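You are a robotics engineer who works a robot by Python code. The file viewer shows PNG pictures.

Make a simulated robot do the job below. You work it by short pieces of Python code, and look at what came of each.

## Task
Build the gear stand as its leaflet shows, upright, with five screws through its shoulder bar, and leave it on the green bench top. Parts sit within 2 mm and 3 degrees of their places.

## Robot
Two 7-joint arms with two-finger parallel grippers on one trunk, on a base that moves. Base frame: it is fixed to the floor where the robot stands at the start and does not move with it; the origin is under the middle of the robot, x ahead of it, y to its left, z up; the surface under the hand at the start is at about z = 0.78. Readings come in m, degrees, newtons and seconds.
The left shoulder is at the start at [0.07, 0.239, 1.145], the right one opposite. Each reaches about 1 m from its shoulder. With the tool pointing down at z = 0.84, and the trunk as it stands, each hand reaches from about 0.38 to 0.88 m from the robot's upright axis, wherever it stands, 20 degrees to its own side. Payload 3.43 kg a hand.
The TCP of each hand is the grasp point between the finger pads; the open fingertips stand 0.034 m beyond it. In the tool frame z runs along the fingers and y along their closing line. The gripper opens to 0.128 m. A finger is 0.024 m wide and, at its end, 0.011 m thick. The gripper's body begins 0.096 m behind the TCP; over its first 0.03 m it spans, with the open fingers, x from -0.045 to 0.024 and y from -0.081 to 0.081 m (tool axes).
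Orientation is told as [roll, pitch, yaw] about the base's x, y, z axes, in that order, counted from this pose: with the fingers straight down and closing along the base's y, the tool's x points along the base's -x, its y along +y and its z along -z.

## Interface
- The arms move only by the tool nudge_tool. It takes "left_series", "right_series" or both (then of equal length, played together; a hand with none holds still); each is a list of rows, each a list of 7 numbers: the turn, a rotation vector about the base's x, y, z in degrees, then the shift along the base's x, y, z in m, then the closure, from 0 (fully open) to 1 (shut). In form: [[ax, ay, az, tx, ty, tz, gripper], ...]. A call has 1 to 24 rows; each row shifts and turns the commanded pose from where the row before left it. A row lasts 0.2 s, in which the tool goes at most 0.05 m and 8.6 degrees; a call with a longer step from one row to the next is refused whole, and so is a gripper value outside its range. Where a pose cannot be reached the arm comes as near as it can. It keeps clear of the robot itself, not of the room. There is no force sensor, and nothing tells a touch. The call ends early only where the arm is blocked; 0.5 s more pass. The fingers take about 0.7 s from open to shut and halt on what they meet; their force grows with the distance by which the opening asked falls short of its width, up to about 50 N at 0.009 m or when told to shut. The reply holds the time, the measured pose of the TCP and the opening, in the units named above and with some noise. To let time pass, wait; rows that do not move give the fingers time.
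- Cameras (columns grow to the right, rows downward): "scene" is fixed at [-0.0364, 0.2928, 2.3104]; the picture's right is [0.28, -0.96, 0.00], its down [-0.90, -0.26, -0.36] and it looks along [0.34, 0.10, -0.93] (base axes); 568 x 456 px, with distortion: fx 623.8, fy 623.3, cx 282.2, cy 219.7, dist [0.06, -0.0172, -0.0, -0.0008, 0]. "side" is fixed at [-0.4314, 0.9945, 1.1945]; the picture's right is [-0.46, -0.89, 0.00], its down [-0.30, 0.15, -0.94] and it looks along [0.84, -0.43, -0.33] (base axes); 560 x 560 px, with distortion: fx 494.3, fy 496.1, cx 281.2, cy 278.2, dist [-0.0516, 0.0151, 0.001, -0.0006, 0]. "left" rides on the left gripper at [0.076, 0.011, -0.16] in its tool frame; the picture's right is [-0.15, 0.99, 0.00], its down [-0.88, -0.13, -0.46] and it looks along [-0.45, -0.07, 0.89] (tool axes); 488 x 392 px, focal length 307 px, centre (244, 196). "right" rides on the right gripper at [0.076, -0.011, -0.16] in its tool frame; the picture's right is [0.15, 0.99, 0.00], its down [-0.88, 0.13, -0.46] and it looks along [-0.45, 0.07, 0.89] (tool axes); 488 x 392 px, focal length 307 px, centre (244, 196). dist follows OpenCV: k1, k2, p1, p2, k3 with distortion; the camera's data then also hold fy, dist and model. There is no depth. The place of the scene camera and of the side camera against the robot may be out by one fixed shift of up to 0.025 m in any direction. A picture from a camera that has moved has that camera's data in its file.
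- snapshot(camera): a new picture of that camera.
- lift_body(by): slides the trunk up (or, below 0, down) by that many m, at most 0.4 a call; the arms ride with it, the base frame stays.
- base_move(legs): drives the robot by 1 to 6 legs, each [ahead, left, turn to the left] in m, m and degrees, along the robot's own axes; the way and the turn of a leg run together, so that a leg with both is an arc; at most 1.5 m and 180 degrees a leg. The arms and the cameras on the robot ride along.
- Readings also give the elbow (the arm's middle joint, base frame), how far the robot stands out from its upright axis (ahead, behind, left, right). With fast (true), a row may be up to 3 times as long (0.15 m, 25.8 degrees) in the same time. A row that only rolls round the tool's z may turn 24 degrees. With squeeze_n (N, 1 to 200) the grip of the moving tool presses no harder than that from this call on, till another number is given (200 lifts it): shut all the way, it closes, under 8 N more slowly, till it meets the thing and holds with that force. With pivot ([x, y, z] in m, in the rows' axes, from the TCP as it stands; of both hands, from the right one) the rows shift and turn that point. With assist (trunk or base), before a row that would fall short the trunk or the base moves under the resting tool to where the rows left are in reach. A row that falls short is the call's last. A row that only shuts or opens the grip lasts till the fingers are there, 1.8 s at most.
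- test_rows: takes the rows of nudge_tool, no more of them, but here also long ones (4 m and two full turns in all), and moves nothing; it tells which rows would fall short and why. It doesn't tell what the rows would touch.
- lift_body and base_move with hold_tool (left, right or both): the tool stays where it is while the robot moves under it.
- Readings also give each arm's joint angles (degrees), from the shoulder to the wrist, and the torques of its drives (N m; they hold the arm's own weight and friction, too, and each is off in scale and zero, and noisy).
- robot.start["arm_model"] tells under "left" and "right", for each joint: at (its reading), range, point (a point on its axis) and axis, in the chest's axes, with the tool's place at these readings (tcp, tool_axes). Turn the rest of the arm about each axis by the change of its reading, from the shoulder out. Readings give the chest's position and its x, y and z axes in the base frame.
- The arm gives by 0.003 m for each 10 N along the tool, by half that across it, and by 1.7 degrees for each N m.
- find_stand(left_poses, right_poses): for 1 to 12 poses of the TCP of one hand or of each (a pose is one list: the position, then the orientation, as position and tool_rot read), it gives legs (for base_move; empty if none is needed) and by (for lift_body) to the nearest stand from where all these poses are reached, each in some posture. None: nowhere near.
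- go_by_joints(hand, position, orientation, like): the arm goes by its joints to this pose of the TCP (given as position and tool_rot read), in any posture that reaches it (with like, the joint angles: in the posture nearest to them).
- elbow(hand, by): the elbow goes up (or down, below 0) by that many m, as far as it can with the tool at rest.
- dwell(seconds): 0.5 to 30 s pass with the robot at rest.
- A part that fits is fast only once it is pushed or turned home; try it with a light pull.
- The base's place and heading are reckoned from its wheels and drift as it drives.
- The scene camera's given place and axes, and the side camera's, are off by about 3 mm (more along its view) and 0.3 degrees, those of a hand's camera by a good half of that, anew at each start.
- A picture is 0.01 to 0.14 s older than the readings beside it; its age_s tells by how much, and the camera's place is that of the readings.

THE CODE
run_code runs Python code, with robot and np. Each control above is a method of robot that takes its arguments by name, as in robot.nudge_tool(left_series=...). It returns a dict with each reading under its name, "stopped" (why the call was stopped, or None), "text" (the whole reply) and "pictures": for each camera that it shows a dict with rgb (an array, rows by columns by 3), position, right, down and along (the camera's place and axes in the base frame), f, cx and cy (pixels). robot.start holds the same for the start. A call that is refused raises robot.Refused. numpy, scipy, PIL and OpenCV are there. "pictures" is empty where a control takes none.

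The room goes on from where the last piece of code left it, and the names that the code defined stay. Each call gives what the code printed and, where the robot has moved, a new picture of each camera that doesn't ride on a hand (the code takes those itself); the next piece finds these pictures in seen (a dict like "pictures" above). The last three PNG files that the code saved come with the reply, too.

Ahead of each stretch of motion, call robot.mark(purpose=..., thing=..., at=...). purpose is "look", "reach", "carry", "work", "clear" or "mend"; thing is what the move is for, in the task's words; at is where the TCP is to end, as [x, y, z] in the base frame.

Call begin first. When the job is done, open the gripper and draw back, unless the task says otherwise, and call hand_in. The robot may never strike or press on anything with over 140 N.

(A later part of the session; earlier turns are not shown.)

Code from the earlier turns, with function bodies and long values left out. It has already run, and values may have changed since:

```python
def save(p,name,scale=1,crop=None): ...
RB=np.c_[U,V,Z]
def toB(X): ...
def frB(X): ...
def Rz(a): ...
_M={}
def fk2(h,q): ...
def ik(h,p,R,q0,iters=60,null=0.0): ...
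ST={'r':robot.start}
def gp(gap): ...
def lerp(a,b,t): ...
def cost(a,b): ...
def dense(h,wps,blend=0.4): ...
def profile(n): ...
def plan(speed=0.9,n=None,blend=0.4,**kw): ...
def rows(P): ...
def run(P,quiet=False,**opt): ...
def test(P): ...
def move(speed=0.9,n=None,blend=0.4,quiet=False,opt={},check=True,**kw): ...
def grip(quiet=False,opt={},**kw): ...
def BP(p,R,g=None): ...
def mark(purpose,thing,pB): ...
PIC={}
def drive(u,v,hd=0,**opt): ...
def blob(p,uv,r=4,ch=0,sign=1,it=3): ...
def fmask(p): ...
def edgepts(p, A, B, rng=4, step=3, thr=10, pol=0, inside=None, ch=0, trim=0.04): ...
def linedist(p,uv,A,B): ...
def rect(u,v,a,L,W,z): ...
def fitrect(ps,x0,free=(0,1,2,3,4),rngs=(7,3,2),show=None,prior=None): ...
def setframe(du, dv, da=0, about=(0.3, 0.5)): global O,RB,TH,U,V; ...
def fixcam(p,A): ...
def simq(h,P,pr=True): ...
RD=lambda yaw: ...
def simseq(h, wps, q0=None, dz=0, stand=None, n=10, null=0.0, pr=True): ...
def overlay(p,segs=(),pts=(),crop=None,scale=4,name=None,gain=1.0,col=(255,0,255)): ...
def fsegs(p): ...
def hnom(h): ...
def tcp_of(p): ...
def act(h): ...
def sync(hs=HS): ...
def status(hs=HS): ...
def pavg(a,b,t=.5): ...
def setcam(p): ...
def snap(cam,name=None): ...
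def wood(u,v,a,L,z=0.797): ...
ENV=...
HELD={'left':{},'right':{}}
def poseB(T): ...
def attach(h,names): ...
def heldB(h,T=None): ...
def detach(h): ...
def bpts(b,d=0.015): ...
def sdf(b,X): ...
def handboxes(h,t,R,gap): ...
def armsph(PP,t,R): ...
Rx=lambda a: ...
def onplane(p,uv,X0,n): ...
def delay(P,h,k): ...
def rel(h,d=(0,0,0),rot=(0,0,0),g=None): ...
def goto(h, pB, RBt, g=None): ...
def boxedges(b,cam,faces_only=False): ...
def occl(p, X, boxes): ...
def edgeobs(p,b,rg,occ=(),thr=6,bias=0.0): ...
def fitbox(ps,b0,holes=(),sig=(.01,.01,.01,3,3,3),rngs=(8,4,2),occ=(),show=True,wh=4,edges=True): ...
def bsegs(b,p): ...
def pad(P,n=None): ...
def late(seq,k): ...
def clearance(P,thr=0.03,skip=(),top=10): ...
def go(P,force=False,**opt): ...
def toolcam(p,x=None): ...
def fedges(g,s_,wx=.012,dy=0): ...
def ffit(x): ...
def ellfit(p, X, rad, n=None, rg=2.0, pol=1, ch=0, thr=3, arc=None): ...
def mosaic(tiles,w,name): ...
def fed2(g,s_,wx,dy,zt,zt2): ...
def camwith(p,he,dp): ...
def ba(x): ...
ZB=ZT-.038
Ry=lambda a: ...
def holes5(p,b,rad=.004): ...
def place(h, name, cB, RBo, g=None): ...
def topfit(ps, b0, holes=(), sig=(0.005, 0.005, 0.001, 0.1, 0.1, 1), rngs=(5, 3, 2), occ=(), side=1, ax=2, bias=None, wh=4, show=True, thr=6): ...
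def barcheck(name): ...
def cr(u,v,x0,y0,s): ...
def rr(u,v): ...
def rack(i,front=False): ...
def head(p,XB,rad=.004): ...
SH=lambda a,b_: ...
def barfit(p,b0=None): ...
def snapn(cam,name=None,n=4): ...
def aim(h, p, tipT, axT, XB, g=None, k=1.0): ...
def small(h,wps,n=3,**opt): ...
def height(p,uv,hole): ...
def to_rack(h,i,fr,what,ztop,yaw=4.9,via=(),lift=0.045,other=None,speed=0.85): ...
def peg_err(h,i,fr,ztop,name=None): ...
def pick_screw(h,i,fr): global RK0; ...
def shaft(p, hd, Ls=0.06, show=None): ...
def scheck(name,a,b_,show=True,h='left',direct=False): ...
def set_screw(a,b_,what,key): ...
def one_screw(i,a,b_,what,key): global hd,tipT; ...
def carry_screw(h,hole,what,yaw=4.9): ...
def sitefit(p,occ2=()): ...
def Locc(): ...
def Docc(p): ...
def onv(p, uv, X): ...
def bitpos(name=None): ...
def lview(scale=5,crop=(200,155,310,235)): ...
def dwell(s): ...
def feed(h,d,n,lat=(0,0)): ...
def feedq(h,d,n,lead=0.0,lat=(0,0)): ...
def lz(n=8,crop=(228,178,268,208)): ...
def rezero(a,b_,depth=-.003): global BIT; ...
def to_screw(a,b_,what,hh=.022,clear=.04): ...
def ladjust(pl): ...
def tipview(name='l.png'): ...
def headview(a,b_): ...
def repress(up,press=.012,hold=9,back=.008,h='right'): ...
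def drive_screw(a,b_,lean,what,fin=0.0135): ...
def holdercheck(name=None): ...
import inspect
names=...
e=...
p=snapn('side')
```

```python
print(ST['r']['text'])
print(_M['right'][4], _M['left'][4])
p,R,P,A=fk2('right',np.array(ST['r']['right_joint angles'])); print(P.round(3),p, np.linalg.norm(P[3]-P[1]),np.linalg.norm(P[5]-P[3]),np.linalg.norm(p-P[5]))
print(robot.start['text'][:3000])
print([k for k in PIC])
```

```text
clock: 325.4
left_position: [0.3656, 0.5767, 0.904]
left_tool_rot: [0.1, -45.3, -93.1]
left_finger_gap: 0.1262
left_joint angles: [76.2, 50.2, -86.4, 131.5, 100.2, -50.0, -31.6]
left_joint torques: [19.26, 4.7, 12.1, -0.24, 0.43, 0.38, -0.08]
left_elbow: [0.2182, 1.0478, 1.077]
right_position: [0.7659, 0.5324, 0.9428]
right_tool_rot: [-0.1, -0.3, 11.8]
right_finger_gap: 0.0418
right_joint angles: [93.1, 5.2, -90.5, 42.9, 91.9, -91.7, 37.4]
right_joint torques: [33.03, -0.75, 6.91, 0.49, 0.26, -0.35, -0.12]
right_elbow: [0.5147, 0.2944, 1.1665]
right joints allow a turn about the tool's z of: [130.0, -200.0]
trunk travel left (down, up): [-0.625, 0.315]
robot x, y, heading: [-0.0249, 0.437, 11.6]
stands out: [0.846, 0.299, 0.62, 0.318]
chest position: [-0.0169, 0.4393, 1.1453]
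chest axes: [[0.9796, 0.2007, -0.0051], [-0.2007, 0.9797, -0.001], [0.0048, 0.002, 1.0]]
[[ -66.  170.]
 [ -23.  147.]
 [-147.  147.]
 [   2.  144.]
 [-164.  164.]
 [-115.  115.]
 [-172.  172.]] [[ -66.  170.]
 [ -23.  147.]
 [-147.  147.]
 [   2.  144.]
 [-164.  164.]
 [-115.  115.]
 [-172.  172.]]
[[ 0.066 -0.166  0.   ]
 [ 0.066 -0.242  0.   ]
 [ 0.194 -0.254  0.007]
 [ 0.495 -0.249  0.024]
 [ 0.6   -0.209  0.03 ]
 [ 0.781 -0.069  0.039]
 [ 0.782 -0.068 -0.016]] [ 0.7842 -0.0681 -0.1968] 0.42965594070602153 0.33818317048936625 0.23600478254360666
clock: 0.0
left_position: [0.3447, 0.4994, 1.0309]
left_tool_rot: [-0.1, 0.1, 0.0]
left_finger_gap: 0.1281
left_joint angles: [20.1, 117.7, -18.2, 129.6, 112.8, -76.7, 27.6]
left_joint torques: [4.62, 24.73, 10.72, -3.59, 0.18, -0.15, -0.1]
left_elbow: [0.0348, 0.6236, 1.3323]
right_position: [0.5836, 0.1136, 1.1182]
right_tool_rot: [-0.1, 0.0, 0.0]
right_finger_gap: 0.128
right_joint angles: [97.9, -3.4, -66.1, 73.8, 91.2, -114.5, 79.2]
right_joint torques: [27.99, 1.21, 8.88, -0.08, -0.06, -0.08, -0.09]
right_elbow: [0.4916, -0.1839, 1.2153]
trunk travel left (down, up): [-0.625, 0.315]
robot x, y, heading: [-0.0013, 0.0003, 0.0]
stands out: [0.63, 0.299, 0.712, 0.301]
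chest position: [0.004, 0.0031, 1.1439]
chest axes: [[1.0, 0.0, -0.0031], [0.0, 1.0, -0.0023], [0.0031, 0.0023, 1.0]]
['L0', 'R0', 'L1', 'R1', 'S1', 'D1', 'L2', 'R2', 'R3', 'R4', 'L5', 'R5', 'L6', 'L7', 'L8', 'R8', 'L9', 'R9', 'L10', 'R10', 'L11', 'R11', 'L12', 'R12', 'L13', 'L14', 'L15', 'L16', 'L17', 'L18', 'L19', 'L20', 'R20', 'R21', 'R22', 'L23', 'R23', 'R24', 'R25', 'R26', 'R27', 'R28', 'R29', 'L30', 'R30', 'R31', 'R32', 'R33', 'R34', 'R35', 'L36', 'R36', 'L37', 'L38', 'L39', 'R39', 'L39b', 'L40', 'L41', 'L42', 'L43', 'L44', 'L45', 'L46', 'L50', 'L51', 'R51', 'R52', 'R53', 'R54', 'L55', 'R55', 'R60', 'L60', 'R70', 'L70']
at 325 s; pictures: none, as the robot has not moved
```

```python
def best_ik(h,pB,RBt,stand,zc,seeds):
    A=Rz(stand[2]); c=np.array([stand[0],stand[1],zc])+A@[.007,.001,0]; rg=_M[h][4]; best=None
    for s0 in seeds:
        q,e,P=ik(h,A.T@(np.array(pB)-c),A.T@RBt,s0,null=0.5); m=np.minimum(q-rg[:,0],rg[:,1]-q); sc=e*1e4-min(m.min(),30)
        if best is None or sc<best[0]: best=(sc,q,e,m,P@A.T+c)
    return best
U0,V0=0.080,0.754
def poses(U0,V0):
    return [('L pick','left',(.08,.372,.822),RD(-90)),('L hold','left',(U0,V0+.024,1.1425),Rx(-90)@RD(-90)),
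    ('rack6','right',(.32,.745,.875),RD(5)),('rack1','right',(.332,.595,.875),RD(5)),
    ('postend','right',(U0,V0,1.32),RD(0)),('postend90','right',(U0,V0,1.32),RD(90)),
    ('basepick','right',(.36,.346,.822),RD(90)),('screw','right',(U0,V0,1.40),RD(0)),
    ('drv pick','right',(.4945,.589,.957),RD(0)),('drv lift','right',(.4945,.589,1.035),RD(0)),('drv work','right',(U0,V0,1.51),RD(0)),('drv work60','right',(U0,V0,1.51),RD(60)),
    ('near','right',(U0-.136,V0,1.37),RD(90)),('far','right',(U0+.136,V0,1.37),RD(90)),
    ('footR','right',(.22,.351,.822),RD(90)),('footL','right',(.251,.096,.822),RD(0))]
seedsR=[[93,5,-90,43,92,-92,37],[100,30,-90,90,90,-90,0],[60,40,-60,90,70,-80,0]]
seedsL=[[76,50,-86,131,100,-50,-31],[60,10,-70,70,90,-80,-60],[40,60,-60,90,30,-60,0]]
for st,zc in (((-.30,.66,0),1.44),((-.30,.52,30),1.44),((-.30,.58,20),1.44),((-.27,.55,30),1.44)):
    print(st,zc)
    for n,h,p,R in poses(U0,V0):
        b=best_ik(h,p,R,st,zc,seedsL if h=='left' else seedsR)
        print('  %-10s err %.3f marg %3.0f(j%d)'%(n,b[2],b[3].min(),b[3].argmin()+1),b[1].round(),b[4][3].round(2))
```

```text
(-0.3, 0.66, 0) 1.44
  L pick     err 0.051 marg   2(j2) [ 32. -21. -78.  55.  27. -86. -12.] [-0.01  0.72  1.12]
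  L hold     err 0.000 marg  23(j4) [ -6.  33.  -8. 121. 116. -68. -73.] [-0.23  1.13  1.08]
  rack6      err 0.000 marg  19(j2) [ 57.  -4. -86.  52.  60. -75.  54.] [0.13 0.48 1.21]
  rack1      err 0.000 marg  38(j2) [ 57.  15. -86.  68.  62. -75.  52.] [0.13 0.34 1.22]
  postend    err 0.000 marg  26(j2) [113.   3. -93. 116. 111. -79. 111.] [0.17 0.43 1.61]
  postend90  err 0.000 marg  26(j2) [112.   3. -91. 116. 110. -81.  21.] [0.17 0.43 1.6 ]
  basepick   err 0.000 marg  47(j6) [ 50.  30. -74.  57.  63. -68. -63.] [0.07 0.23 1.2 ]
  screw      err 0.000 marg  27(j2) [120.   4. -88. 111. 120. -84. 106.] [0.14 0.42 1.66]
  drv pick   err 0.019 marg  20(j2) [ 67.  -3. -72.  24.  63. -77.  26.] [0.17 0.47 1.29]
  drv lift   err 0.000 marg  22(j2) [ 75.  -1. -80.  26.  74. -81.  28.] [0.19 0.46 1.33]
  drv work   err 0.000 marg  22(j6) [128.   4. -82. 100. 129. -93.  99.] [0.11 0.42 1.71]
  drv work60 err 0.000 marg  21(j6) [127.   4. -81. 100. 129. -94.  40.] [0.11 0.42 1.7 ]
  near       err 0.000 marg  18(j4) [121.  -4. -80. 126. 119. -77.  40.] [0.13 0.48 1.66]
  far        err 0.000 marg  27(j6) [112.   4. -93.  93. 112. -88.  -3.] [0.17 0.42 1.6 ]
  footR      err 0.000 marg  46(j6) [ 41.  45. -76.  90.  55. -69. -42.] [-0.01  0.14  1.2 ]
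  footL      err 0.000 marg  53(j6) [ 37.  53. -61.  62.  70. -62.   6.] [-0.04  0.1   1.22]
(-0.3, 0.52, 30) 1.44
  L pick     err 0.091 marg   2(j2) [ 29. -21. -96.  64.  34. -90. -24.] [-0.1  0.7  1.1]
  L hold     err 0.000 marg  28(j6) [ 28.  25. -35.  91. 126. -87. -79.] [-0.26  1.01  1.11]
  rack6      err 0.000 marg  41(j6) [ 57.  18. -84.  67.  63. -74.  76.] [0.24 0.43 1.22]
  rack1      err 0.000 marg  43(j6) [ 53.  38. -83.  86.  62. -72.  76.] [0.25 0.29 1.23]
  postend    err 0.000 marg  28(j4) [114.  15. -98. 116. 111. -79. 128.] [0.26 0.47 1.61]
  postend90  err 0.000 marg  28(j4) [111.  15. -94. 116. 109. -83.  39.] [0.27 0.47 1.59]
  basepick   err 0.000 marg  54(j6) [ 32.  58. -67.  85.  62. -61. -32.] [0.18 0.12 1.24]
  screw      err 0.000 marg  31(j6) [121.  16. -94. 111. 120. -84. 123.] [0.24 0.46 1.66]
  drv pick   err 0.000 marg  40(j6) [ 65.  33. -81.  58.  75. -75.  56.] [0.29 0.34 1.29]
  drv lift   err 0.000 marg  35(j6) [ 73.  37. -85.  66.  80. -80.  60.] [0.3  0.32 1.34]
  drv work   err 0.000 marg  22(j6) [129.  15. -90. 100. 129. -93. 117.] [0.21 0.44 1.71]
  drv work60 err 0.000 marg  20(j6) [127.  15. -87. 100. 127. -95.  58.] [0.22 0.45 1.69]
  near       err 0.000 marg  23(j4) [118.   3. -85. 121. 117. -81.  57.] [0.21 0.55 1.64]
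  far        err 0.000 marg  25(j6) [113.  22. -96.  99. 111. -90.  16.] [0.28 0.42 1.6 ]
  footR      err 0.000 marg  36(j4) [ 22.  63. -69. 108.  47. -61. -10.] [0.15 0.07 1.24]
  footL      err 0.000 marg  53(j4) [  5.  82. -65.  91.  72. -32.  46.] [ 0.11 -0.    1.35]
(-0.3, 0.58, 20) 1.44
  L pick     err 0.108 marg   2(j2) [ 32. -21. -96.  60.  37. -88. -15.] [-0.06  0.73  1.11]
  L hold     err 0.000 marg  35(j6) [ 16.  29. -26. 104. 121. -80. -75.] [-0.25  1.06  1.08]
  rack6      err 0.000 marg  36(j2) [ 57.  13. -86.  66.  62. -75.  70.] [0.21 0.44 1.21]
  rack1      err 0.000 marg  42(j6) [ 55.  32. -85.  82.  62. -73.  68.] [0.21 0.3  1.22]
  postend    err 0.000 marg  26(j4) [114.  12. -96. 118. 111. -79. 123.] [0.24 0.46 1.61]
  postend90  err 0.000 marg  26(j4) [111.  12. -93. 118. 109. -82.  34.] [0.24 0.46 1.59]
  basepick   err 0.000 marg  51(j6) [ 39.  51. -69.  78.  63. -64. -42.] [0.14 0.15 1.22]
  screw      err 0.000 marg  31(j4) [121.  13. -92. 113. 120. -83. 118.] [0.22 0.44 1.66]
  drv pick   err 0.000 marg  39(j6) [ 66.  24. -81.  51.  74. -76.  47.] [0.25 0.37 1.28]
  drv lift   err 0.000 marg  35(j6) [ 74.  28. -86.  60.  79. -80.  52.] [0.27 0.35 1.33]
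  drv work   err 0.000 marg  22(j6) [129.  12. -87. 102. 130. -93. 112.] [0.18 0.43 1.71]
  drv work60 err 0.000 marg  20(j6) [127.  12. -84. 102. 128. -95.  53.] [0.19 0.44 1.7 ]
  near       err 0.000 marg  19(j4) [119.   1. -83. 125. 118. -79.  53.] [0.19 0.53 1.65]
  far        err 0.000 marg  26(j6) [113.  18. -95.  99. 112. -89.  11.] [0.25 0.42 1.6 ]
  footR      err 0.000 marg  41(j4) [ 27.  59. -71. 103.  50. -64. -22.] [0.09 0.09 1.23]
  footL      err 0.000 marg  61(j4) [ 13.  75. -59.  83.  76. -44.  29.] [0.04 0.01 1.31]
(-0.27, 0.55, 30) 1.44
  L pick     err 0.111 marg   2(j2) [ 11. -21. -78.  67.   7. -99. -37.] [-0.16  0.68  1.06]
  L hold     err 0.000 marg  31(j6) [ 24.  26. -35.  99. 124. -84. -77.] [-0.25  1.03  1.09]
  rack6      err 0.000 marg  40(j6) [ 56.  23. -86.  78.  61. -75.  82.] [0.28 0.43 1.21]
  rack1      err 0.000 marg  42(j6) [ 50.  42. -83.  94.  59. -73.  80.] [0.27 0.28 1.23]
  postend    err 0.000 marg  20(j4) [116.  16. -98. 124. 112. -76. 133.] [0.28 0.49 1.62]
  postend90  err 0.000 marg  20(j4) [112.  16. -93. 124. 110. -81.  45.] [0.3 0.5 1.6]
  basepick   err 0.000 marg  53(j4) [ 28.  63. -66.  91.  61. -58. -30.] [0.2  0.12 1.25]
  screw      err 0.000 marg  26(j4) [123.  17. -93. 118. 122. -81. 128.] [0.26 0.47 1.67]
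  drv pick   err 0.000 marg  40(j6) [ 64.  40. -82.  70.  74. -75.  61.] [0.31 0.32 1.29]
  drv lift   err 0.000 marg  36(j6) [ 72.  43. -86.  77.  79. -79.  65.] [0.33 0.3  1.34]
  drv work   err 0.000 marg  23(j6) [131.  17. -88. 107. 132. -92. 122.] [0.24 0.46 1.71]
  drv work60 err 0.000 marg  21(j6) [127.  17. -84. 107. 130. -94.  64.] [0.25 0.46 1.7 ]
  near       err 0.000 marg  18(j4) [119.   2. -83. 126. 119. -79.  63.] [0.23 0.58 1.65]
  far        err 0.000 marg  27(j6) [114.  25. -95. 108. 112. -88.  21.] [0.31 0.43 1.6 ]
  footR      err 0.000 marg  32(j4) [ 17.  67. -69. 112.  44. -58.  -7.] [0.16 0.08 1.25]
  footL      err 0.000 marg  52(j4) [  1.  84. -68.  92.  72. -25.  48.] [0.14 0.02 1.37]
at 325 s; pictures: none, as the robot has not moved
```

```python
for sv,hd in ((.56,0),(.52,0),(.48,0),(.48,10),(.44,10),(.44,20)):
    for zc in (1.145,1.3,1.44):
        out=[]
        for n,h,p,R in poses(U0,V0)[:2]:
            b=best_ik(h,p,R,(-.30,sv,hd),zc,seedsL); out.append('%s e%.3f m%3.0f(j%d) %s'%(n,b[2],b[3].min(),b[3].argmin()+1,b[1].round()))
        print(sv,hd,zc,' | '.join(out))
```

```text
0.56 0 1.145 L pick e0.000 m 13(j2) [  85.  -10. -100.  103.   84.  -82.   24.] | L hold e0.000 m 11(j4) [ 20.  39.  19. 133. 131. -76. -25.]
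0.56 0 1.3 L pick e0.000 m 14(j2) [  62.   -9. -101.   93.   62.  -85.   15.] | L hold e0.000 m 17(j4) [ -2.  38.  14. 127. 129. -77. -54.]
0.56 0 1.44 L pick e0.000 m 14(j2) [ 40.  -9. -93.  75.  41. -83.  -2.] | L hold e0.000 m 30(j4) [-10.  36.   5. 114. 125. -80. -77.]
0.52 0 1.145 L pick e0.000 m 17(j2) [  86.   -6. -101.  109.   83.  -81.   26.] | L hold e0.000 m 15(j4) [ 19.  40.  24. 129. 135. -81. -28.]
0.52 0 1.3 L pick e0.000 m 19(j2) [  63.   -4. -102.   99.   62.  -85.   17.] | L hold e0.000 m 21(j4) [ -3.  39.  19. 123. 133. -82. -56.]
0.52 0 1.44 L pick e0.000 m 20(j2) [ 41.  -3. -94.  82.  42. -84.  -1.] | L hold e0.000 m 30(j6) [-11.  38.   9. 110. 129. -85. -79.]
0.48 0 1.145 L pick e0.000 m 22(j2) [  87.   -1. -102.  115.   82.  -80.   27.] | L hold e0.000 m 20(j4) [ 17.  42.  28. 124. 139. -85. -30.]
0.48 0 1.3 L pick e0.000 m 24(j2) [  64.    1. -103.  105.   61.  -84.   18.] | L hold e0.000 m 26(j4) [ -4.  41.  23. 118. 136. -87. -59.]
0.48 0 1.44 L pick e0.000 m 25(j2) [ 42.   2. -94.  88.  42. -83.   0.] | L hold e0.000 m 27(j6) [-11.  41.  11. 105. 132. -88. -82.]
0.48 10 1.145 L pick e0.000 m 13(j2) [  86.  -10. -101.  108.   83.  -82.   19.] | L hold e0.000 m 25(j4) [ 30.  37.   9. 119. 136. -85. -33.]
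0.48 10 1.3 L pick e0.000 m 16(j2) [  62.   -7. -103.   98.   61.  -86.   10.] | L hold e0.000 m 30(j6) [ 11.  40.   3. 114. 134. -85. -59.]
0.48 10 1.44 L pick e0.000 m 17(j2) [ 39.  -6. -94.  81.  40. -85.  -9.] | L hold e0.000 m 27(j6) [  5.  40.  -7. 101. 131. -88. -81.]
0.44 10 1.145 L pick e0.000 m 18(j2) [  87.   -5. -102.  114.   82.  -81.   19.] | L hold e0.000 m 25(j5) [ 29.  39.  12. 114. 139. -89. -35.]
0.44 10 1.3 L pick e0.000 m 21(j2) [  63.   -2. -104.  104.   61.  -85.   10.] | L hold e0.000 m 26(j6) [ 11.  43.   5. 109. 137. -89. -62.]
0.44 10 1.44 L pick e0.000 m 22(j2) [ 41.  -1. -95.  86.  41. -84.  -8.] | L hold e0.000 m 23(j6) [  5.  42.  -5.  96. 133. -92. -84.]
0.44 20 1.145 L pick e0.000 m 10(j2) [  85.  -13. -100.  107.   83.  -83.   12.] | L hold e0.000 m 26(j6) [ 40.  33.  -4. 108. 137. -89. -39.]
0.44 20 1.3 L pick e0.000 m 12(j2) [  60.  -11. -103.   97.   60.  -87.    2.] | L hold e0.000 m 25(j6) [ 26.  37. -12. 103. 135. -90. -62.]
0.44 20 1.44 L pick e0.000 m 14(j2) [ 38.  -9. -95.  79.  38. -86. -18.] | L hold e0.000 m 22(j6) [ 21.  37. -22.  90. 132. -93. -83.]
at 325 s; pictures: none, as the robot has not moved
```

```python
import time,itertools
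t0=time.time(); res=[]
PS={n:(h,p,R) for n,h,p,R in poses(0.12,0.754)}
sd={'L pick':[39,-6,-94,81,40,-85,-9],'rack6':[57,13,-86,66,62,-75,70],'drv pick':[66,24,-81,51,74,-76,47],'drv work':[129,12,-87,102,130,-93,112],'near':[119,1,-83,125,118,-79,53],'L hold':[5,40,-7,101,131,-88,-81]}
for su,sv,hd,zc in itertools.product((-.29,-.27,-.25),(.46,.50,.54),(10,15,20),(1.39,1.43)):
    m={}
    for n,s0 in sd.items():
        h,p,R=PS[n]; b=best_ik(h,p,R,(su,sv,hd),zc,[s0]); mm=b[3].copy(); mm[3]=min(b[1][3]-22,144-b[1][3]); m[n]=round(mm.min()-b[2]*1000)
    n_=Rz(hd)[:2,0]; cl=(np.array([-.06,.614])-[su,sv])@n_-.14
    res.append((min(m.values()),su,sv,hd,zc,round(cl,3),m))
res.sort(key=lambda x:-x[0])
for r in res[:16]: print(r)
print(time.time()-t0)
```

```text
(13, -0.27, 0.46, 20, 1.39, np.float64(0.11), {'L pick': 13, 'rack6': 21, 'drv pick': 27, 'drv work': 14, 'near': 13, 'L hold': 25})
(13, -0.27, 0.46, 20, 1.43, np.float64(0.11), {'L pick': 13, 'rack6': 19, 'drv pick': 21, 'drv work': 18, 'near': 13, 'L hold': 24})
(12, -0.29, 0.46, 20, 1.39, np.float64(0.129), {'L pick': 12, 'rack6': 20, 'drv pick': 19, 'drv work': 13, 'near': 15, 'L hold': 24})
(12, -0.25, 0.46, 20, 1.39, np.float64(0.091), {'L pick': 13, 'rack6': 22, 'drv pick': 34, 'drv work': 15, 'near': 12, 'L hold': 25})
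(12, -0.25, 0.5, 15, 1.39, np.float64(0.073), {'L pick': 12, 'rack6': 21, 'drv pick': 33, 'drv work': 16, 'near': 12, 'L hold': 29})
(11, -0.29, 0.46, 20, 1.43, np.float64(0.129), {'L pick': 12, 'rack6': 17, 'drv pick': 11, 'drv work': 17, 'near': 14, 'L hold': 23})
(11, -0.29, 0.5, 15, 1.39, np.float64(0.112), {'L pick': 11, 'rack6': 19, 'drv pick': 16, 'drv work': 14, 'near': 15, 'L hold': 28})
(11, -0.27, 0.5, 15, 1.39, np.float64(0.092), {'L pick': 11, 'rack6': 20, 'drv pick': 26, 'drv work': 15, 'near': 14, 'L hold': 29})
(11, -0.27, 0.5, 15, 1.43, np.float64(0.092), {'L pick': 11, 'rack6': 18, 'drv pick': 20, 'drv work': 19, 'near': 13, 'L hold': 28})
(11, -0.25, 0.46, 20, 1.43, np.float64(0.091), {'L pick': 14, 'rack6': 20, 'drv pick': 29, 'drv work': 19, 'near': 11, 'L hold': 24})
(11, -0.25, 0.5, 15, 1.43, np.float64(0.073), {'L pick': 12, 'rack6': 19, 'drv pick': 28, 'drv work': 20, 'near': 11, 'L hold': 29})
(10, -0.27, 0.5, 10, 1.39, np.float64(0.087), {'L pick': 15, 'rack6': 13, 'drv pick': 14, 'drv work': 14, 'near': 10, 'L hold': 29})
(10, -0.27, 0.54, 10, 1.39, np.float64(0.08), {'L pick': 10, 'rack6': 20, 'drv pick': 23, 'drv work': 16, 'near': 14, 'L hold': 33})
(10, -0.27, 0.54, 10, 1.43, np.float64(0.08), {'L pick': 10, 'rack6': 18, 'drv pick': 17, 'drv work': 20, 'near': 13, 'L hold': 32})
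(10, -0.25, 0.54, 10, 1.39, np.float64(0.06), {'L pick': 10, 'rack6': 21, 'drv pick': 31, 'drv work': 16, 'near': 13, 'L hold': 30})
(10, -0.25, 0.54, 10, 1.43, np.float64(0.06), {'L pick': 10, 'rack6': 19, 'drv pick': 26, 'drv work': 20, 'near': 12, 'L hold': 33})
9.782305002212524
at 325 s; pictures: none, as the robot has not moved
```

```python
p=snapn('right',None,2); save(p,'a.png',2)
p=snapn('side',None,2)
for uv in ((520,347),(515,345),(516,400),(520,450),(500,315),(395,280),(530,330),(540,60)):
    print(uv,[toB(onplane(p,uv,frB((0,.66+w,0)),RB[:,1])[0]).round(3) for w in (.08,.12,.16)])
tiles=[]
for k in ('R51','R52','R53','R54'):
    tiles.append(PIC[k]['rgb'])
mosaic(tiles,2,'b.png')
```

```text
(520, 347) [array([-0.346,  0.74 ,  0.909]), array([-0.362,  0.78 ,  0.929]), array([-0.378,  0.82 ,  0.949])]
(515, 345) [array([-0.34,  0.74,  0.91]), array([-0.356,  0.78 ,  0.929]), array([-0.373,  0.82 ,  0.949])]
(516, 400) [array([-0.353,  0.74 ,  0.839]), array([-0.368,  0.78 ,  0.863]), array([-0.384,  0.82 ,  0.888])]
(520, 450) [array([-0.37 ,  0.74 ,  0.773]), array([-0.384,  0.78 ,  0.803]), array([-0.398,  0.82 ,  0.832])]
(500, 315) [array([-0.315,  0.74 ,  0.941]), array([-0.334,  0.78 ,  0.958]), array([-0.352,  0.82 ,  0.976])]
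(395, 280) [array([-0.154,  0.74 ,  0.942]), array([-0.184,  0.78 ,  0.959]), array([-0.213,  0.82 ,  0.977])]
(530, 330) [array([-0.354,  0.74 ,  0.935]), array([-0.369,  0.78 ,  0.953]), array([-0.385,  0.82 ,  0.97 ])]
(540, 60) [array([-0.317,  0.74 ,  1.23 ]), array([-0.335,  0.78 ,  1.226]), array([-0.353,  0.82 ,  1.223])]
at 325 s; pictures: a.png, b.png
```

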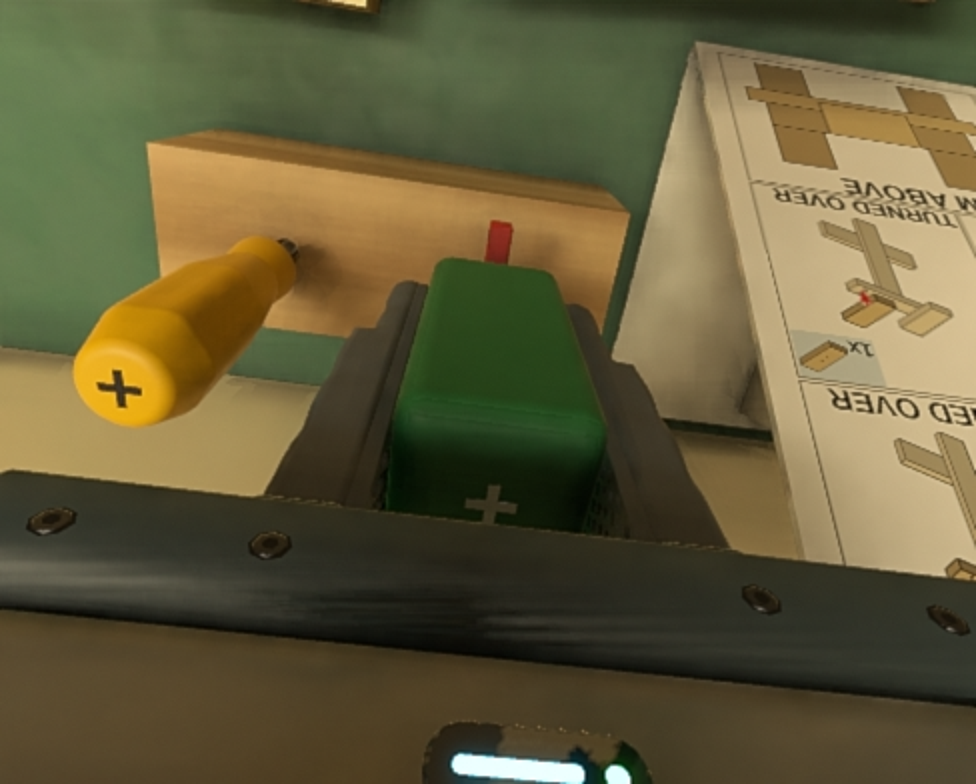

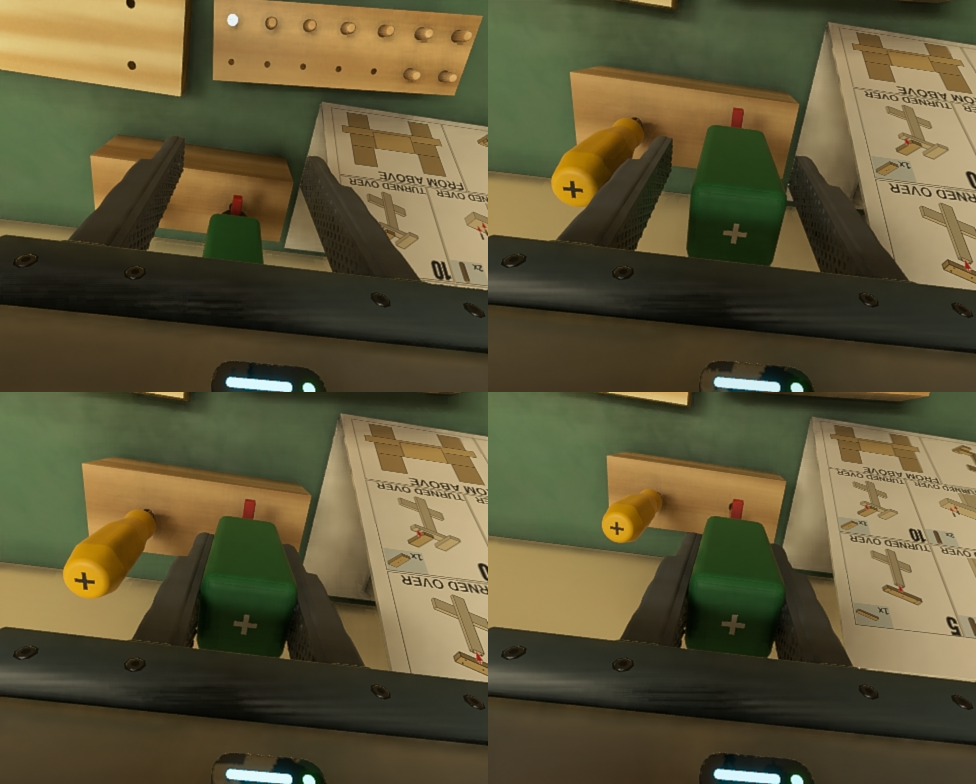

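```python
mark('clear','powered driver',(.38,.589,.975))
sync(['right'])
grip(quiet=True,right=gp(0.08))
HELD['right']={}
ENV['green']=(np.array([.4958,.5885,.954]),np.eye(3),np.array([.02,.02,.054]))
go(plan(right=[BP((.44,.589,.952),RD(0)),BP((.38,.589,.975),RD(0))],speed=0.7))
p=snapn('right','R71',2); save(p,'a.png',2)
```

```text
right q min [ 93.   4. -91.  41.  92. -94.  36.] max [ 96.  18. -89.  79.  95. -92.  61.] end [ 96.  18. -89.  79.  95. -94.  61.] err 0.0001 elbow end [0.19 0.31 1.19]
near (of 5): r.body~leaflet 0.014@1; r.fin~yellow 0.014@1; r.fin~leaflet 0.019@1; r.tip~green 0.020@1; r.fin~green 0.020@1; r.tip~yellow 0.020@1; r.tip~leaflet 0.025@1
test: 5 rows: every row is in reach
t 328.4 rows 5
right B [0.3804 0.589  0.9757] rpyB [ 0.3  0.3 -0.1] gap 0.0799 | act-cmd mm [0.4 0.  0.7] deg [ 0.27  0.27 -0.06] rd-act [-0.3  0.2 -0.1]
   q [96.9, 18.6, -90.8, 79.6, 96.4, -92.4, 60.8] tq [29.33, -1.45, 9.65, -0.72, -0.01, -0.18, -0.08] elb [0.18 0.31 1.2 ]
at 328 s; pictures: scene, side, a.png
```

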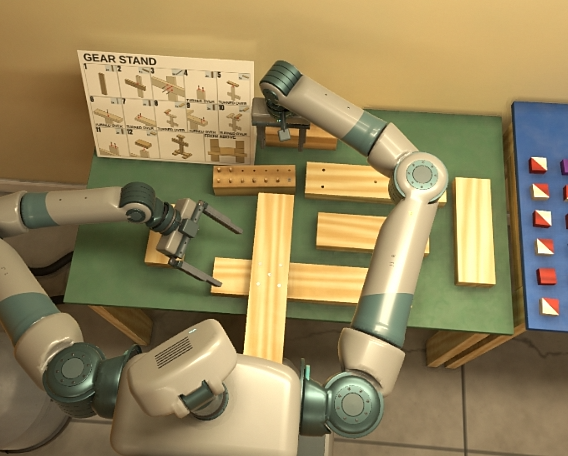

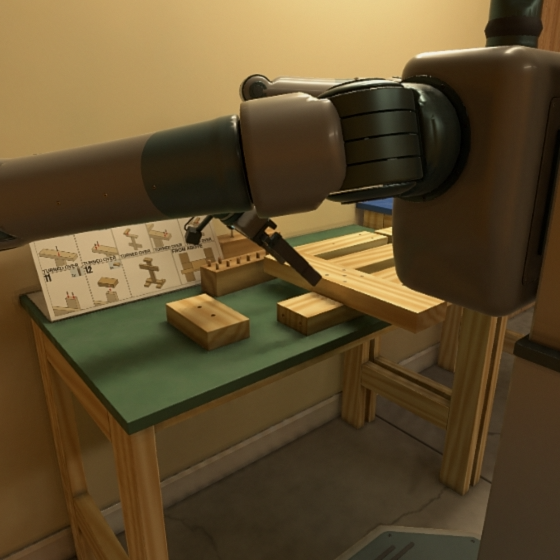

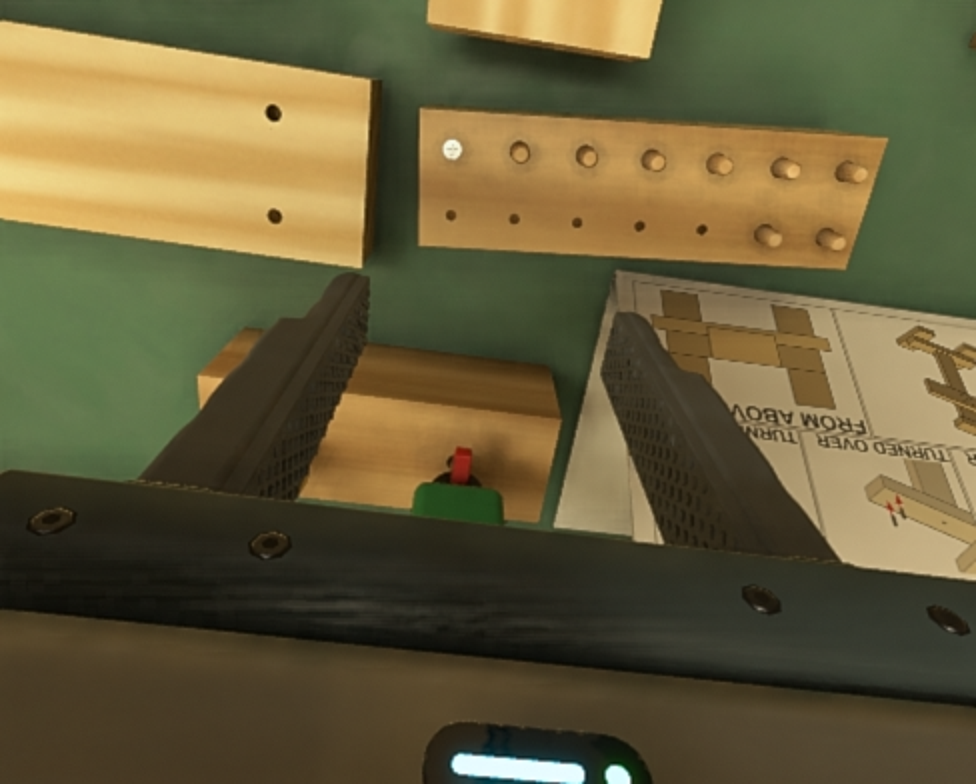

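```python
STAND=(-.27,.46,20); DZ=0.275
piv=np.array([.08,.7347,ZB]); g0=np.array([.08,.7347-.363,.822])
def tiltw(a): return (piv+Rx(-a)@(g0-piv),Rx(-a)@RD(-90))
W=[((.08,.42,.98),RD(-90)),(g0,RD(-90))]+[tiltw(a) for a in (15,30,45,60,75,90)]
qL,o=simseq('left',W,dz=DZ,stand=STAND)
Wr=[((.35,.72,1.03),RD(5)),((.35,.745,.875),RD(5)),((.35,.745,.95),RD(5)),((.35,.6,1.2),RD(5)),((.3,.68,1.37),RD(5)),((.12,.754,1.36),RD(5)),((.12,.754,1.30),RD(5))]
qR,o2=simseq('right',Wr,dz=DZ,stand=STAND)
```

```text
l [0.08 0.42 0.98] q [  72.  -10. -110.  108.   68.  -80.   12.] marg 11(j4) min|q6| 51 err 0.000 elb [0.12 0.75 1.29]
l [0.08 0.37 0.82] q [  57.  -16. -120.   84.   59.  -69.    5.] marg 7(j2) min|q6| 69 err 0.000 elb [0.08 0.68 1.19]
l [0.08 0.4  0.91] q [  64.   -4. -113.  105.   57.  -63.    7.] marg 8(j2) min|q6| 63 err 0.000 elb [0.09 0.78 1.23]
l [0.08 0.44 1.  ] q [  68.   11. -106.  119.   60.  -53.    3.] marg 21(j2) min|q6| 53 err 0.000 elb [0.07 0.89 1.26]
l [0.08 0.51 1.07] q [  72.   28. -104.  126.   73.  -38.  -13.] marg 18(j4) min|q6| 38 err 0.000 elb [0.   1.   1.29]
l [0.08 0.59 1.12] q [ 68.  45. -97. 125. 111. -33. -56.] marg 17(j4) min|q6| 31 err 0.000 elb [-0.1   1.07  1.3 ]
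l [0.08 0.68 1.14] q [ 54.  56. -79. 115. 141. -49. -89.] marg 20(j4) min|q6| 34 err 0.000 elb [-0.19  1.1   1.27]
l [0.08 0.78 1.14] q [  45.   58.  -71.   99.  160.  -70. -107.] marg 4(j5) min|q6| 51 err 0.000 elb [-0.23  1.1   1.25]
r [0.35 0.72 1.03] q [ 80.   5. -99.  66.  85. -77.  78.] marg 24(j6) min|q6| 77 err 0.000 elb [0.28 0.4  1.34]
r [0.35 0.74 0.88] q [  66.   -7. -102.   38.   81.  -67.   64.] marg 16(j2) min|q6| 67 err 0.000 elb [0.21 0.47 1.25]
r [0.35 0.74 0.95] q [  73.   -2. -101.   52.   82.  -72.   72.] marg 17(j2) min|q6| 67 err 0.000 elb [0.25 0.44 1.29]
r [0.35 0.6  1.2 ] q [ 93.  23. -93.  92.  93. -88.  83.] marg 25(j2) min|q6| 74 err 0.000 elb [0.31 0.26 1.45]
r [0.3  0.68 1.37] q [106.  11. -86.  82. 105. -99.  87.] marg 16(j6) min|q6| 89 err 0.000 elb [0.28 0.35 1.54]
r [0.12 0.75 1.36] q [109.  -2. -84.  93. 109. -94. 111.] marg 16(j6) min|q6| 94 err 0.000 elb [0.24 0.44 1.56]
r [0.12 0.75 1.3 ] q [104.  -2. -88.  96. 104. -90. 113.] marg 21(j2) min|q6| 90 err 0.000 elb [0.25 0.44 1.53]
at 328 s; pictures: none, as the robot has not moved
```

```python
_,_,_,A_=fk2('left',qL); R_=fk2('left',qL)[1]; print('q7 axis . tool z',A_[6]@R_[:,2])
mark('reach','post',g0)
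r=robot.lift_body(by=DZ); ST['r']=r; print(r['stopped'],r['chest position'],r['trunk travel left (down, up)']); sync()
r=drive(*STAND)
status(); print(r['chest position'],r['stands out'],r['clock'])
save(snapn('left','L72',2),'a.png',2); save(snapn('right','R72',2),'b.png',2)
```

```text
q7 axis . tool z -0.9999999999998439
None [-0.0181, 0.4399, 1.4221] [-0.9, 0.04]
[-0.004769815782756563, -0.2011401835972528, 20.299999999999997] None [0.0447, 0.2428, 31.3] [-0.2715  0.4536  0.    ]
left B [0.0987 0.648  1.1802] rpyB [  0.  -45.1 -85.1] gap 0.1262 | act-cmd mm [0. 0. 0.] deg [0. 0. 0.] rd-act [-0.5 -0.1 -0.4]
   q [76.1, 50.3, -86.2, 131.6, 100.2, -50.1, -31.6] tq [19.26, 4.87, 12.42, -0.3, 0.49, 0.27, -0.1] elb [-0.11  1.09  1.35]
right B [0.3934 0.6198 1.2508] rpyB [ 0.3  0.3 19.8] gap 0.0799 | act-cmd mm [0. 0. 0.] deg [0. 0. 0.] rd-act [ 0.   0.7 -0.2]
   q [97.0, 18.7, -90.9, 79.9, 96.5, -92.3, 60.9] tq [29.39, -1.82, 9.86, -0.46, 0.08, -0.03, -0.07] elb [0.3  0.29 1.47]
[0.0514, 0.2479, 1.4203] [0.733, 0.299, 0.619, 0.418] 334.9
at 335 s; pictures: scene, side, a.png, b.png
```

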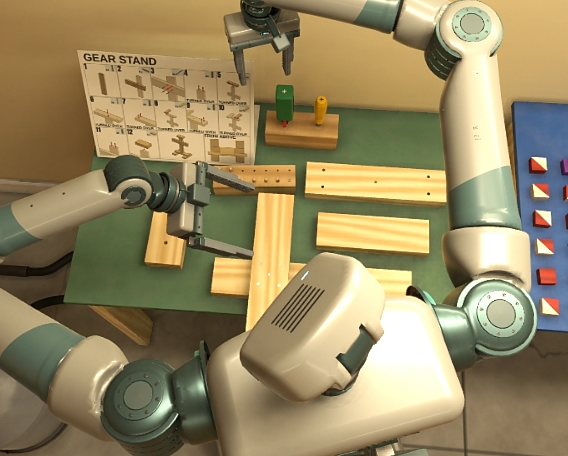

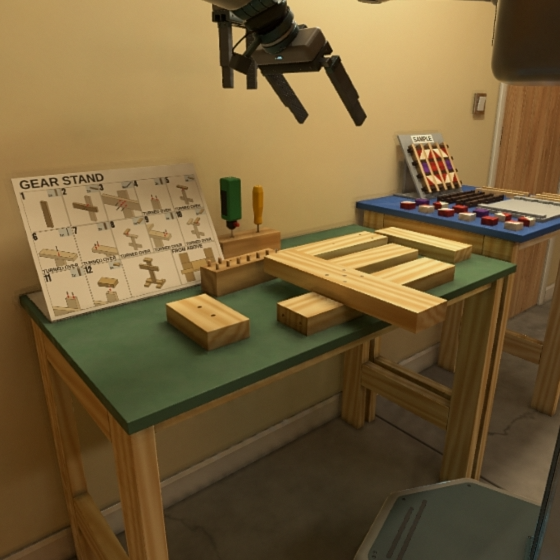

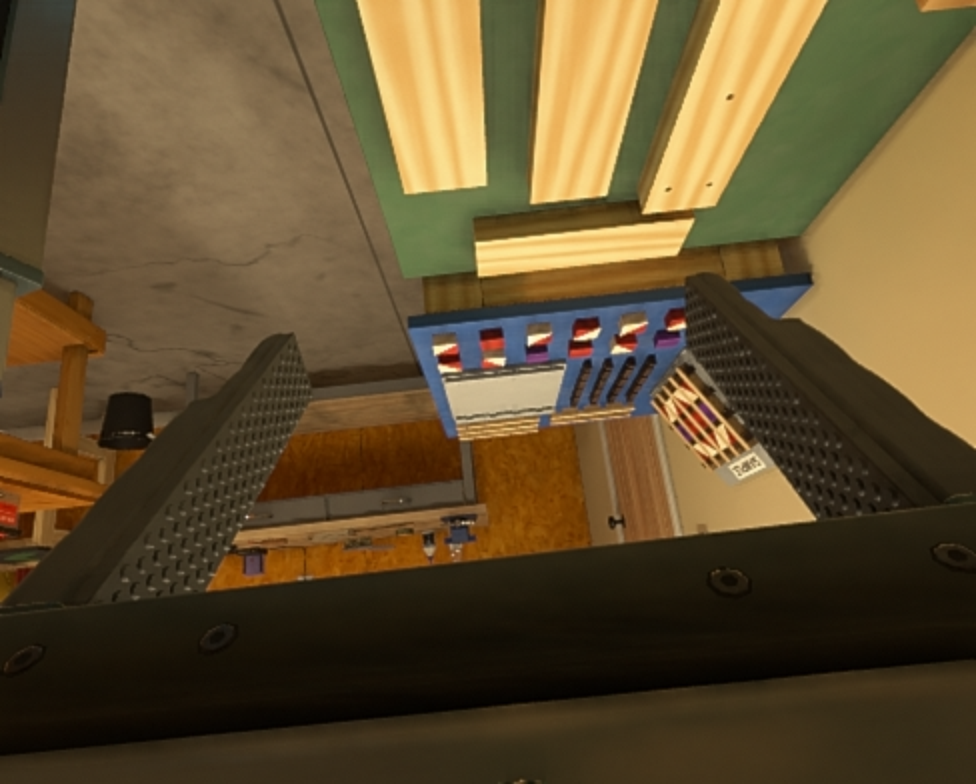

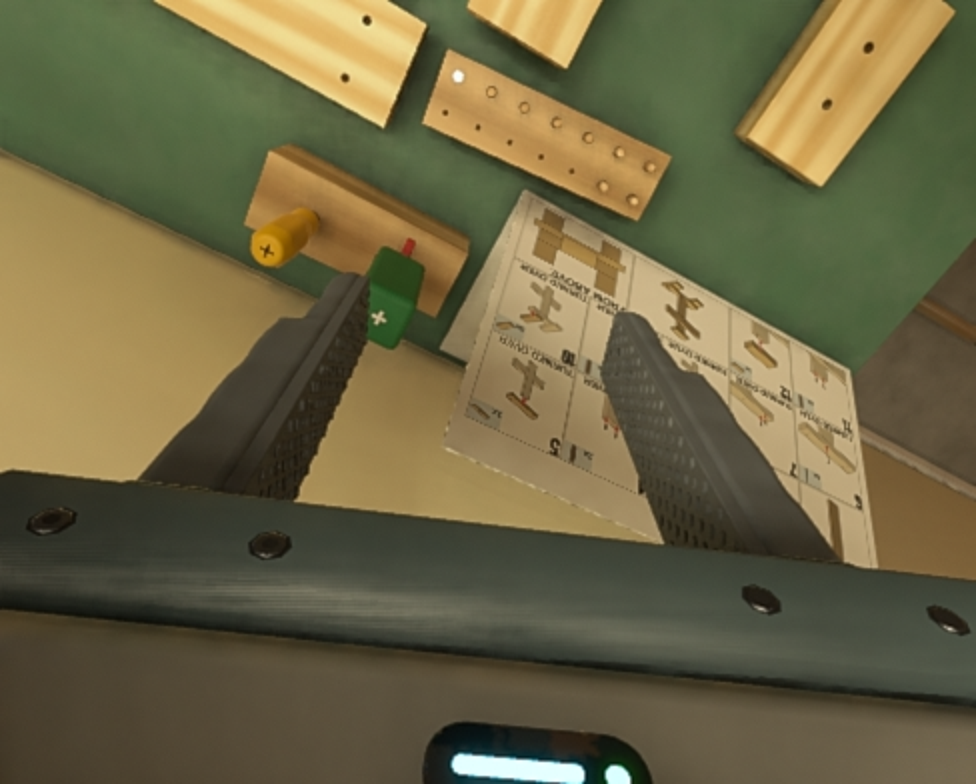

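```python
pl,pr=PIC['L72'],PIC['R72']
for n,ps in (('cap',[pr]),('rack',[pr]),('base',[pr]),('base',[pl]),('post',[pl]),('footR',[pl]),('footL',[pl]),('holder',[pr])):
    print(n,end=' '); topfit(ps,ENV[n],sig=(.01,.01,.0005,.05,.05,1),rngs=(8,4,2),occ=[ENV['yellow'],ENV['green']])
ims=[]
for p in (pl,pr):
    segs=sum([bsegs(ENV[n],p) for n in ('cap','rack','base','post','footR','footL','holder','shoulder') if (frB(ENV[n][0])-p['position'])@p['along']>.15],[])
    ims.append(overlay(p,segs,crop=(0,0,488,220),scale=3))
mosaic(ims,1,'a.png')
```

```text
cap face [0.1779 0.8599 0.7984] d mm [-0.1 -1.9 -0.1] deg [-0.   -0.    0.06] bias 0.03 med px 0.02 edges [(0, 46), (2, 34), (3, 20)]
rack face [0.343  0.6552 0.8096] d mm [ 1.  -0.4  0.1] deg [0.   0.   0.17] bias 0.25 med px 0.03 edges [(0, 17), (1, 50), (2, 18), (3, 50)]
base face [0.3599 0.3429 0.799 ] d mm [-0.5 -3.8  0. ] deg [-0.   -0.    0.16] bias 0.25 med px 0.03 edges [(2, 52), (3, 25)]
base face [0.3612 0.3432 0.799 ] d mm [ 0.8 -3.5 -0. ] deg [0.   0.   0.27] bias 0.20 med px 0.03 edges [(0, 45), (1, 17), (2, 47)]
post face [0.082  0.4882 0.7985] d mm [ 1.8 -6.6  0. ] deg [-0.    0.   -0.01] bias 0.23 med px 0.04 edges [(0, 38), (1, 19), (2, 36)]
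footR face [0.2214 0.346  0.7989] d mm [ 1.4 -5.2 -0.1] deg [-0.    0.    0.09] bias -0.06 med px 0.04 edges [(0, 44), (1, 17), (2, 42)]
footL face [0.2507 0.0946 0.7988] d mm [-0.2 -1.7 -0.2] deg [-0.    0.01  0.21] bias 0.05 med px 0.05 edges [(0, 50), (1, 8), (2, 40), (3, 10)]
holder face [0.4968 0.5434 0.8151] d mm [ 0.7 -4.5  0. ] deg [-0.    0.   -0.07] bias 0.16 med px 0.04 edges [(0, 16), (1, 48), (2, 18), (3, 5)]
at 335 s; pictures: a.png
```

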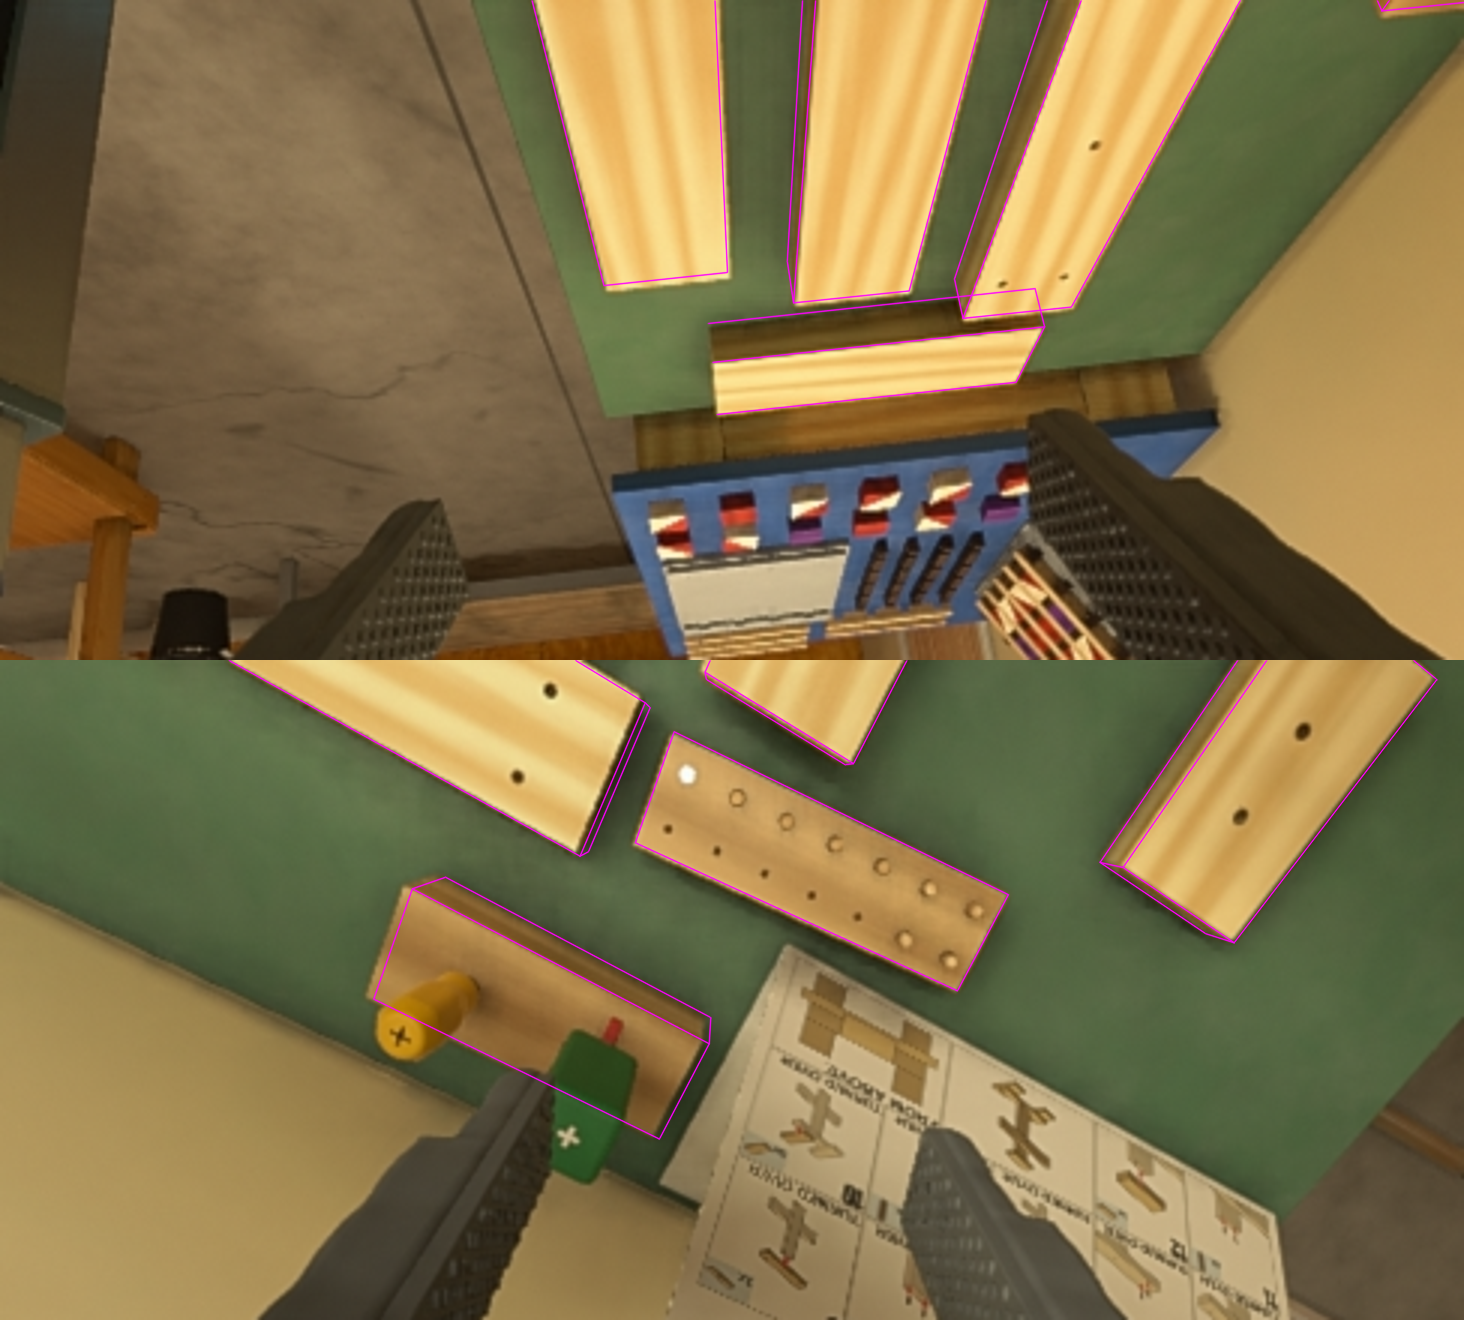

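```python
setframe(0.0007,-0.0025,0.1)
for n,ps in (('cap',[pr]),('rack',[pr]),('base',[pr,pl]),('footR',[pl]),('holder',[pr])):
    print(n,end=' '); ENV[n]=topfit(ps,ENV[n],sig=(.01,.01,.0005,.05,.05,1),rngs=(8,4,2),occ=[ENV['yellow'],ENV['green']])
g0=np.array([.0805,.7335-.360,.8225])
mark('reach','post',g0)
sync()
PL=plan(left=[BP((.085,.43,1.0),RD(-90)),BP((g0[0],g0[1],.94),RD(-90),gp(.122)),BP((g0[0],g0[1],.875),RD(-90),gp(.122))],speed=0.85)
n=len(PL['left'])-1
PR=plan(right=[BP((.35,.73,1.05),RD(5),gp(.019))],n=n)
go({**PL,**PR})
p=snapn('left','L73',3); b=topfit([p],ENV['post'],sig=(.005,.005,.001,.1,.1,1),occ=[(ENV['shoulder'][0],ENV['shoulder'][1],ENV['shoulder'][2]+.002)])
overlay(p,bsegs(b,p),scale=2,name='a.png'); save(snapn('right','R73',3),'b.png',2)
```

```text
cap face [0.1778 0.8626 0.7984] d mm [-0.2  0.8 -0.1] deg [-0.    0.   -0.04] bias 0.03 med px 0.02 edges [(0, 46), (2, 34), (3, 20)]
rack face [0.3426 0.6576 0.8096] d mm [0.6 2.  0.1] deg [0.   0.   0.07] bias 0.25 med px 0.03 edges [(0, 17), (1, 50), (2, 18), (3, 50)]
base face [0.3595 0.3458 0.7998] d mm [-0.9 -0.9  0.8] deg [ 0.03 -0.01  0.25] bias 0.06 med px 0.05 edges [(2, 52), (3, 25), (0, 45), (1, 17), (2, 46)]
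footR face [0.2205 0.3487 0.7989] d mm [ 0.5 -2.5 -0.1] deg [-0.    0.   -0.01] bias -0.06 med px 0.04 edges [(0, 44), (1, 17), (2, 42)]
holder face [0.4962 0.5455 0.8151] d mm [ 0.1 -2.3  0. ] deg [-0.    0.   -0.13] bias 0.16 med px 0.04 edges [(0, 16), (1, 48), (2, 18), (3, 6)]
left q min [  63.  -15. -118.   92.   62.  -79.  -33.] max [ 79.  50. -86. 132. 101. -50.  13.] end [  63.  -15. -118.   92.   62.  -73.    9.] err 0.0001 elbow end [0.1  0.69 1.22]
right q min [ 82.   3. -98.  65.  86. -92.  60.] max [ 97.  18. -91.  78.  96. -79.  77.] end [ 82.   3. -98.  65.  86. -79.  77.] err 0.0001 elbow end [0.27 0.41 1.35]
near (of 12): l.tip~post 0.029@12
test: 12 rows: every row is in reach
t 338.8 rows 12
left B [0.0771 0.3712 0.8718] rpyB [ -0.    0.2 -90.1] gap 0.1223 | act-cmd mm [-3.4 -2.3 -3.2] deg [ 0.17  0.02 -0.05] rd-act [ 0.1 -0.4  0.2]
   q [60.7, -15.0, -116.1, 92.2, 59.9, -75.6, 8.2] tq [18.31, -7.86, 11.67, 1.96, 0.23, -0.13, -0.06] elb [0.09 0.69 1.21]
right B [0.3493 0.7313 1.0488] rpyB [-0.3 -0.2  5.1] gap 0.0189 | act-cmd mm [-0.7  1.3 -1.2] deg [-0.3  -0.26  0.08] rd-act [-0.9 -0.5 -0.1]
   q [81.5, 3.1, -97.6, 66.3, 84.8, -79.4, 78.6] tq [30.18, -2.27, 8.46, 1.32, -0.04, -0.08, -0.15] elb [0.27 0.41 1.35]
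face [0.0804 0.4947 0.7985] d mm [ 0.2  0.  -0. ] deg [-0.02 -0.   -0.11] bias 0.26 med px 0.02 edges [(0, 89), (2, 83)]
at 339 s; pictures: scene, side, a.png, b.png
```

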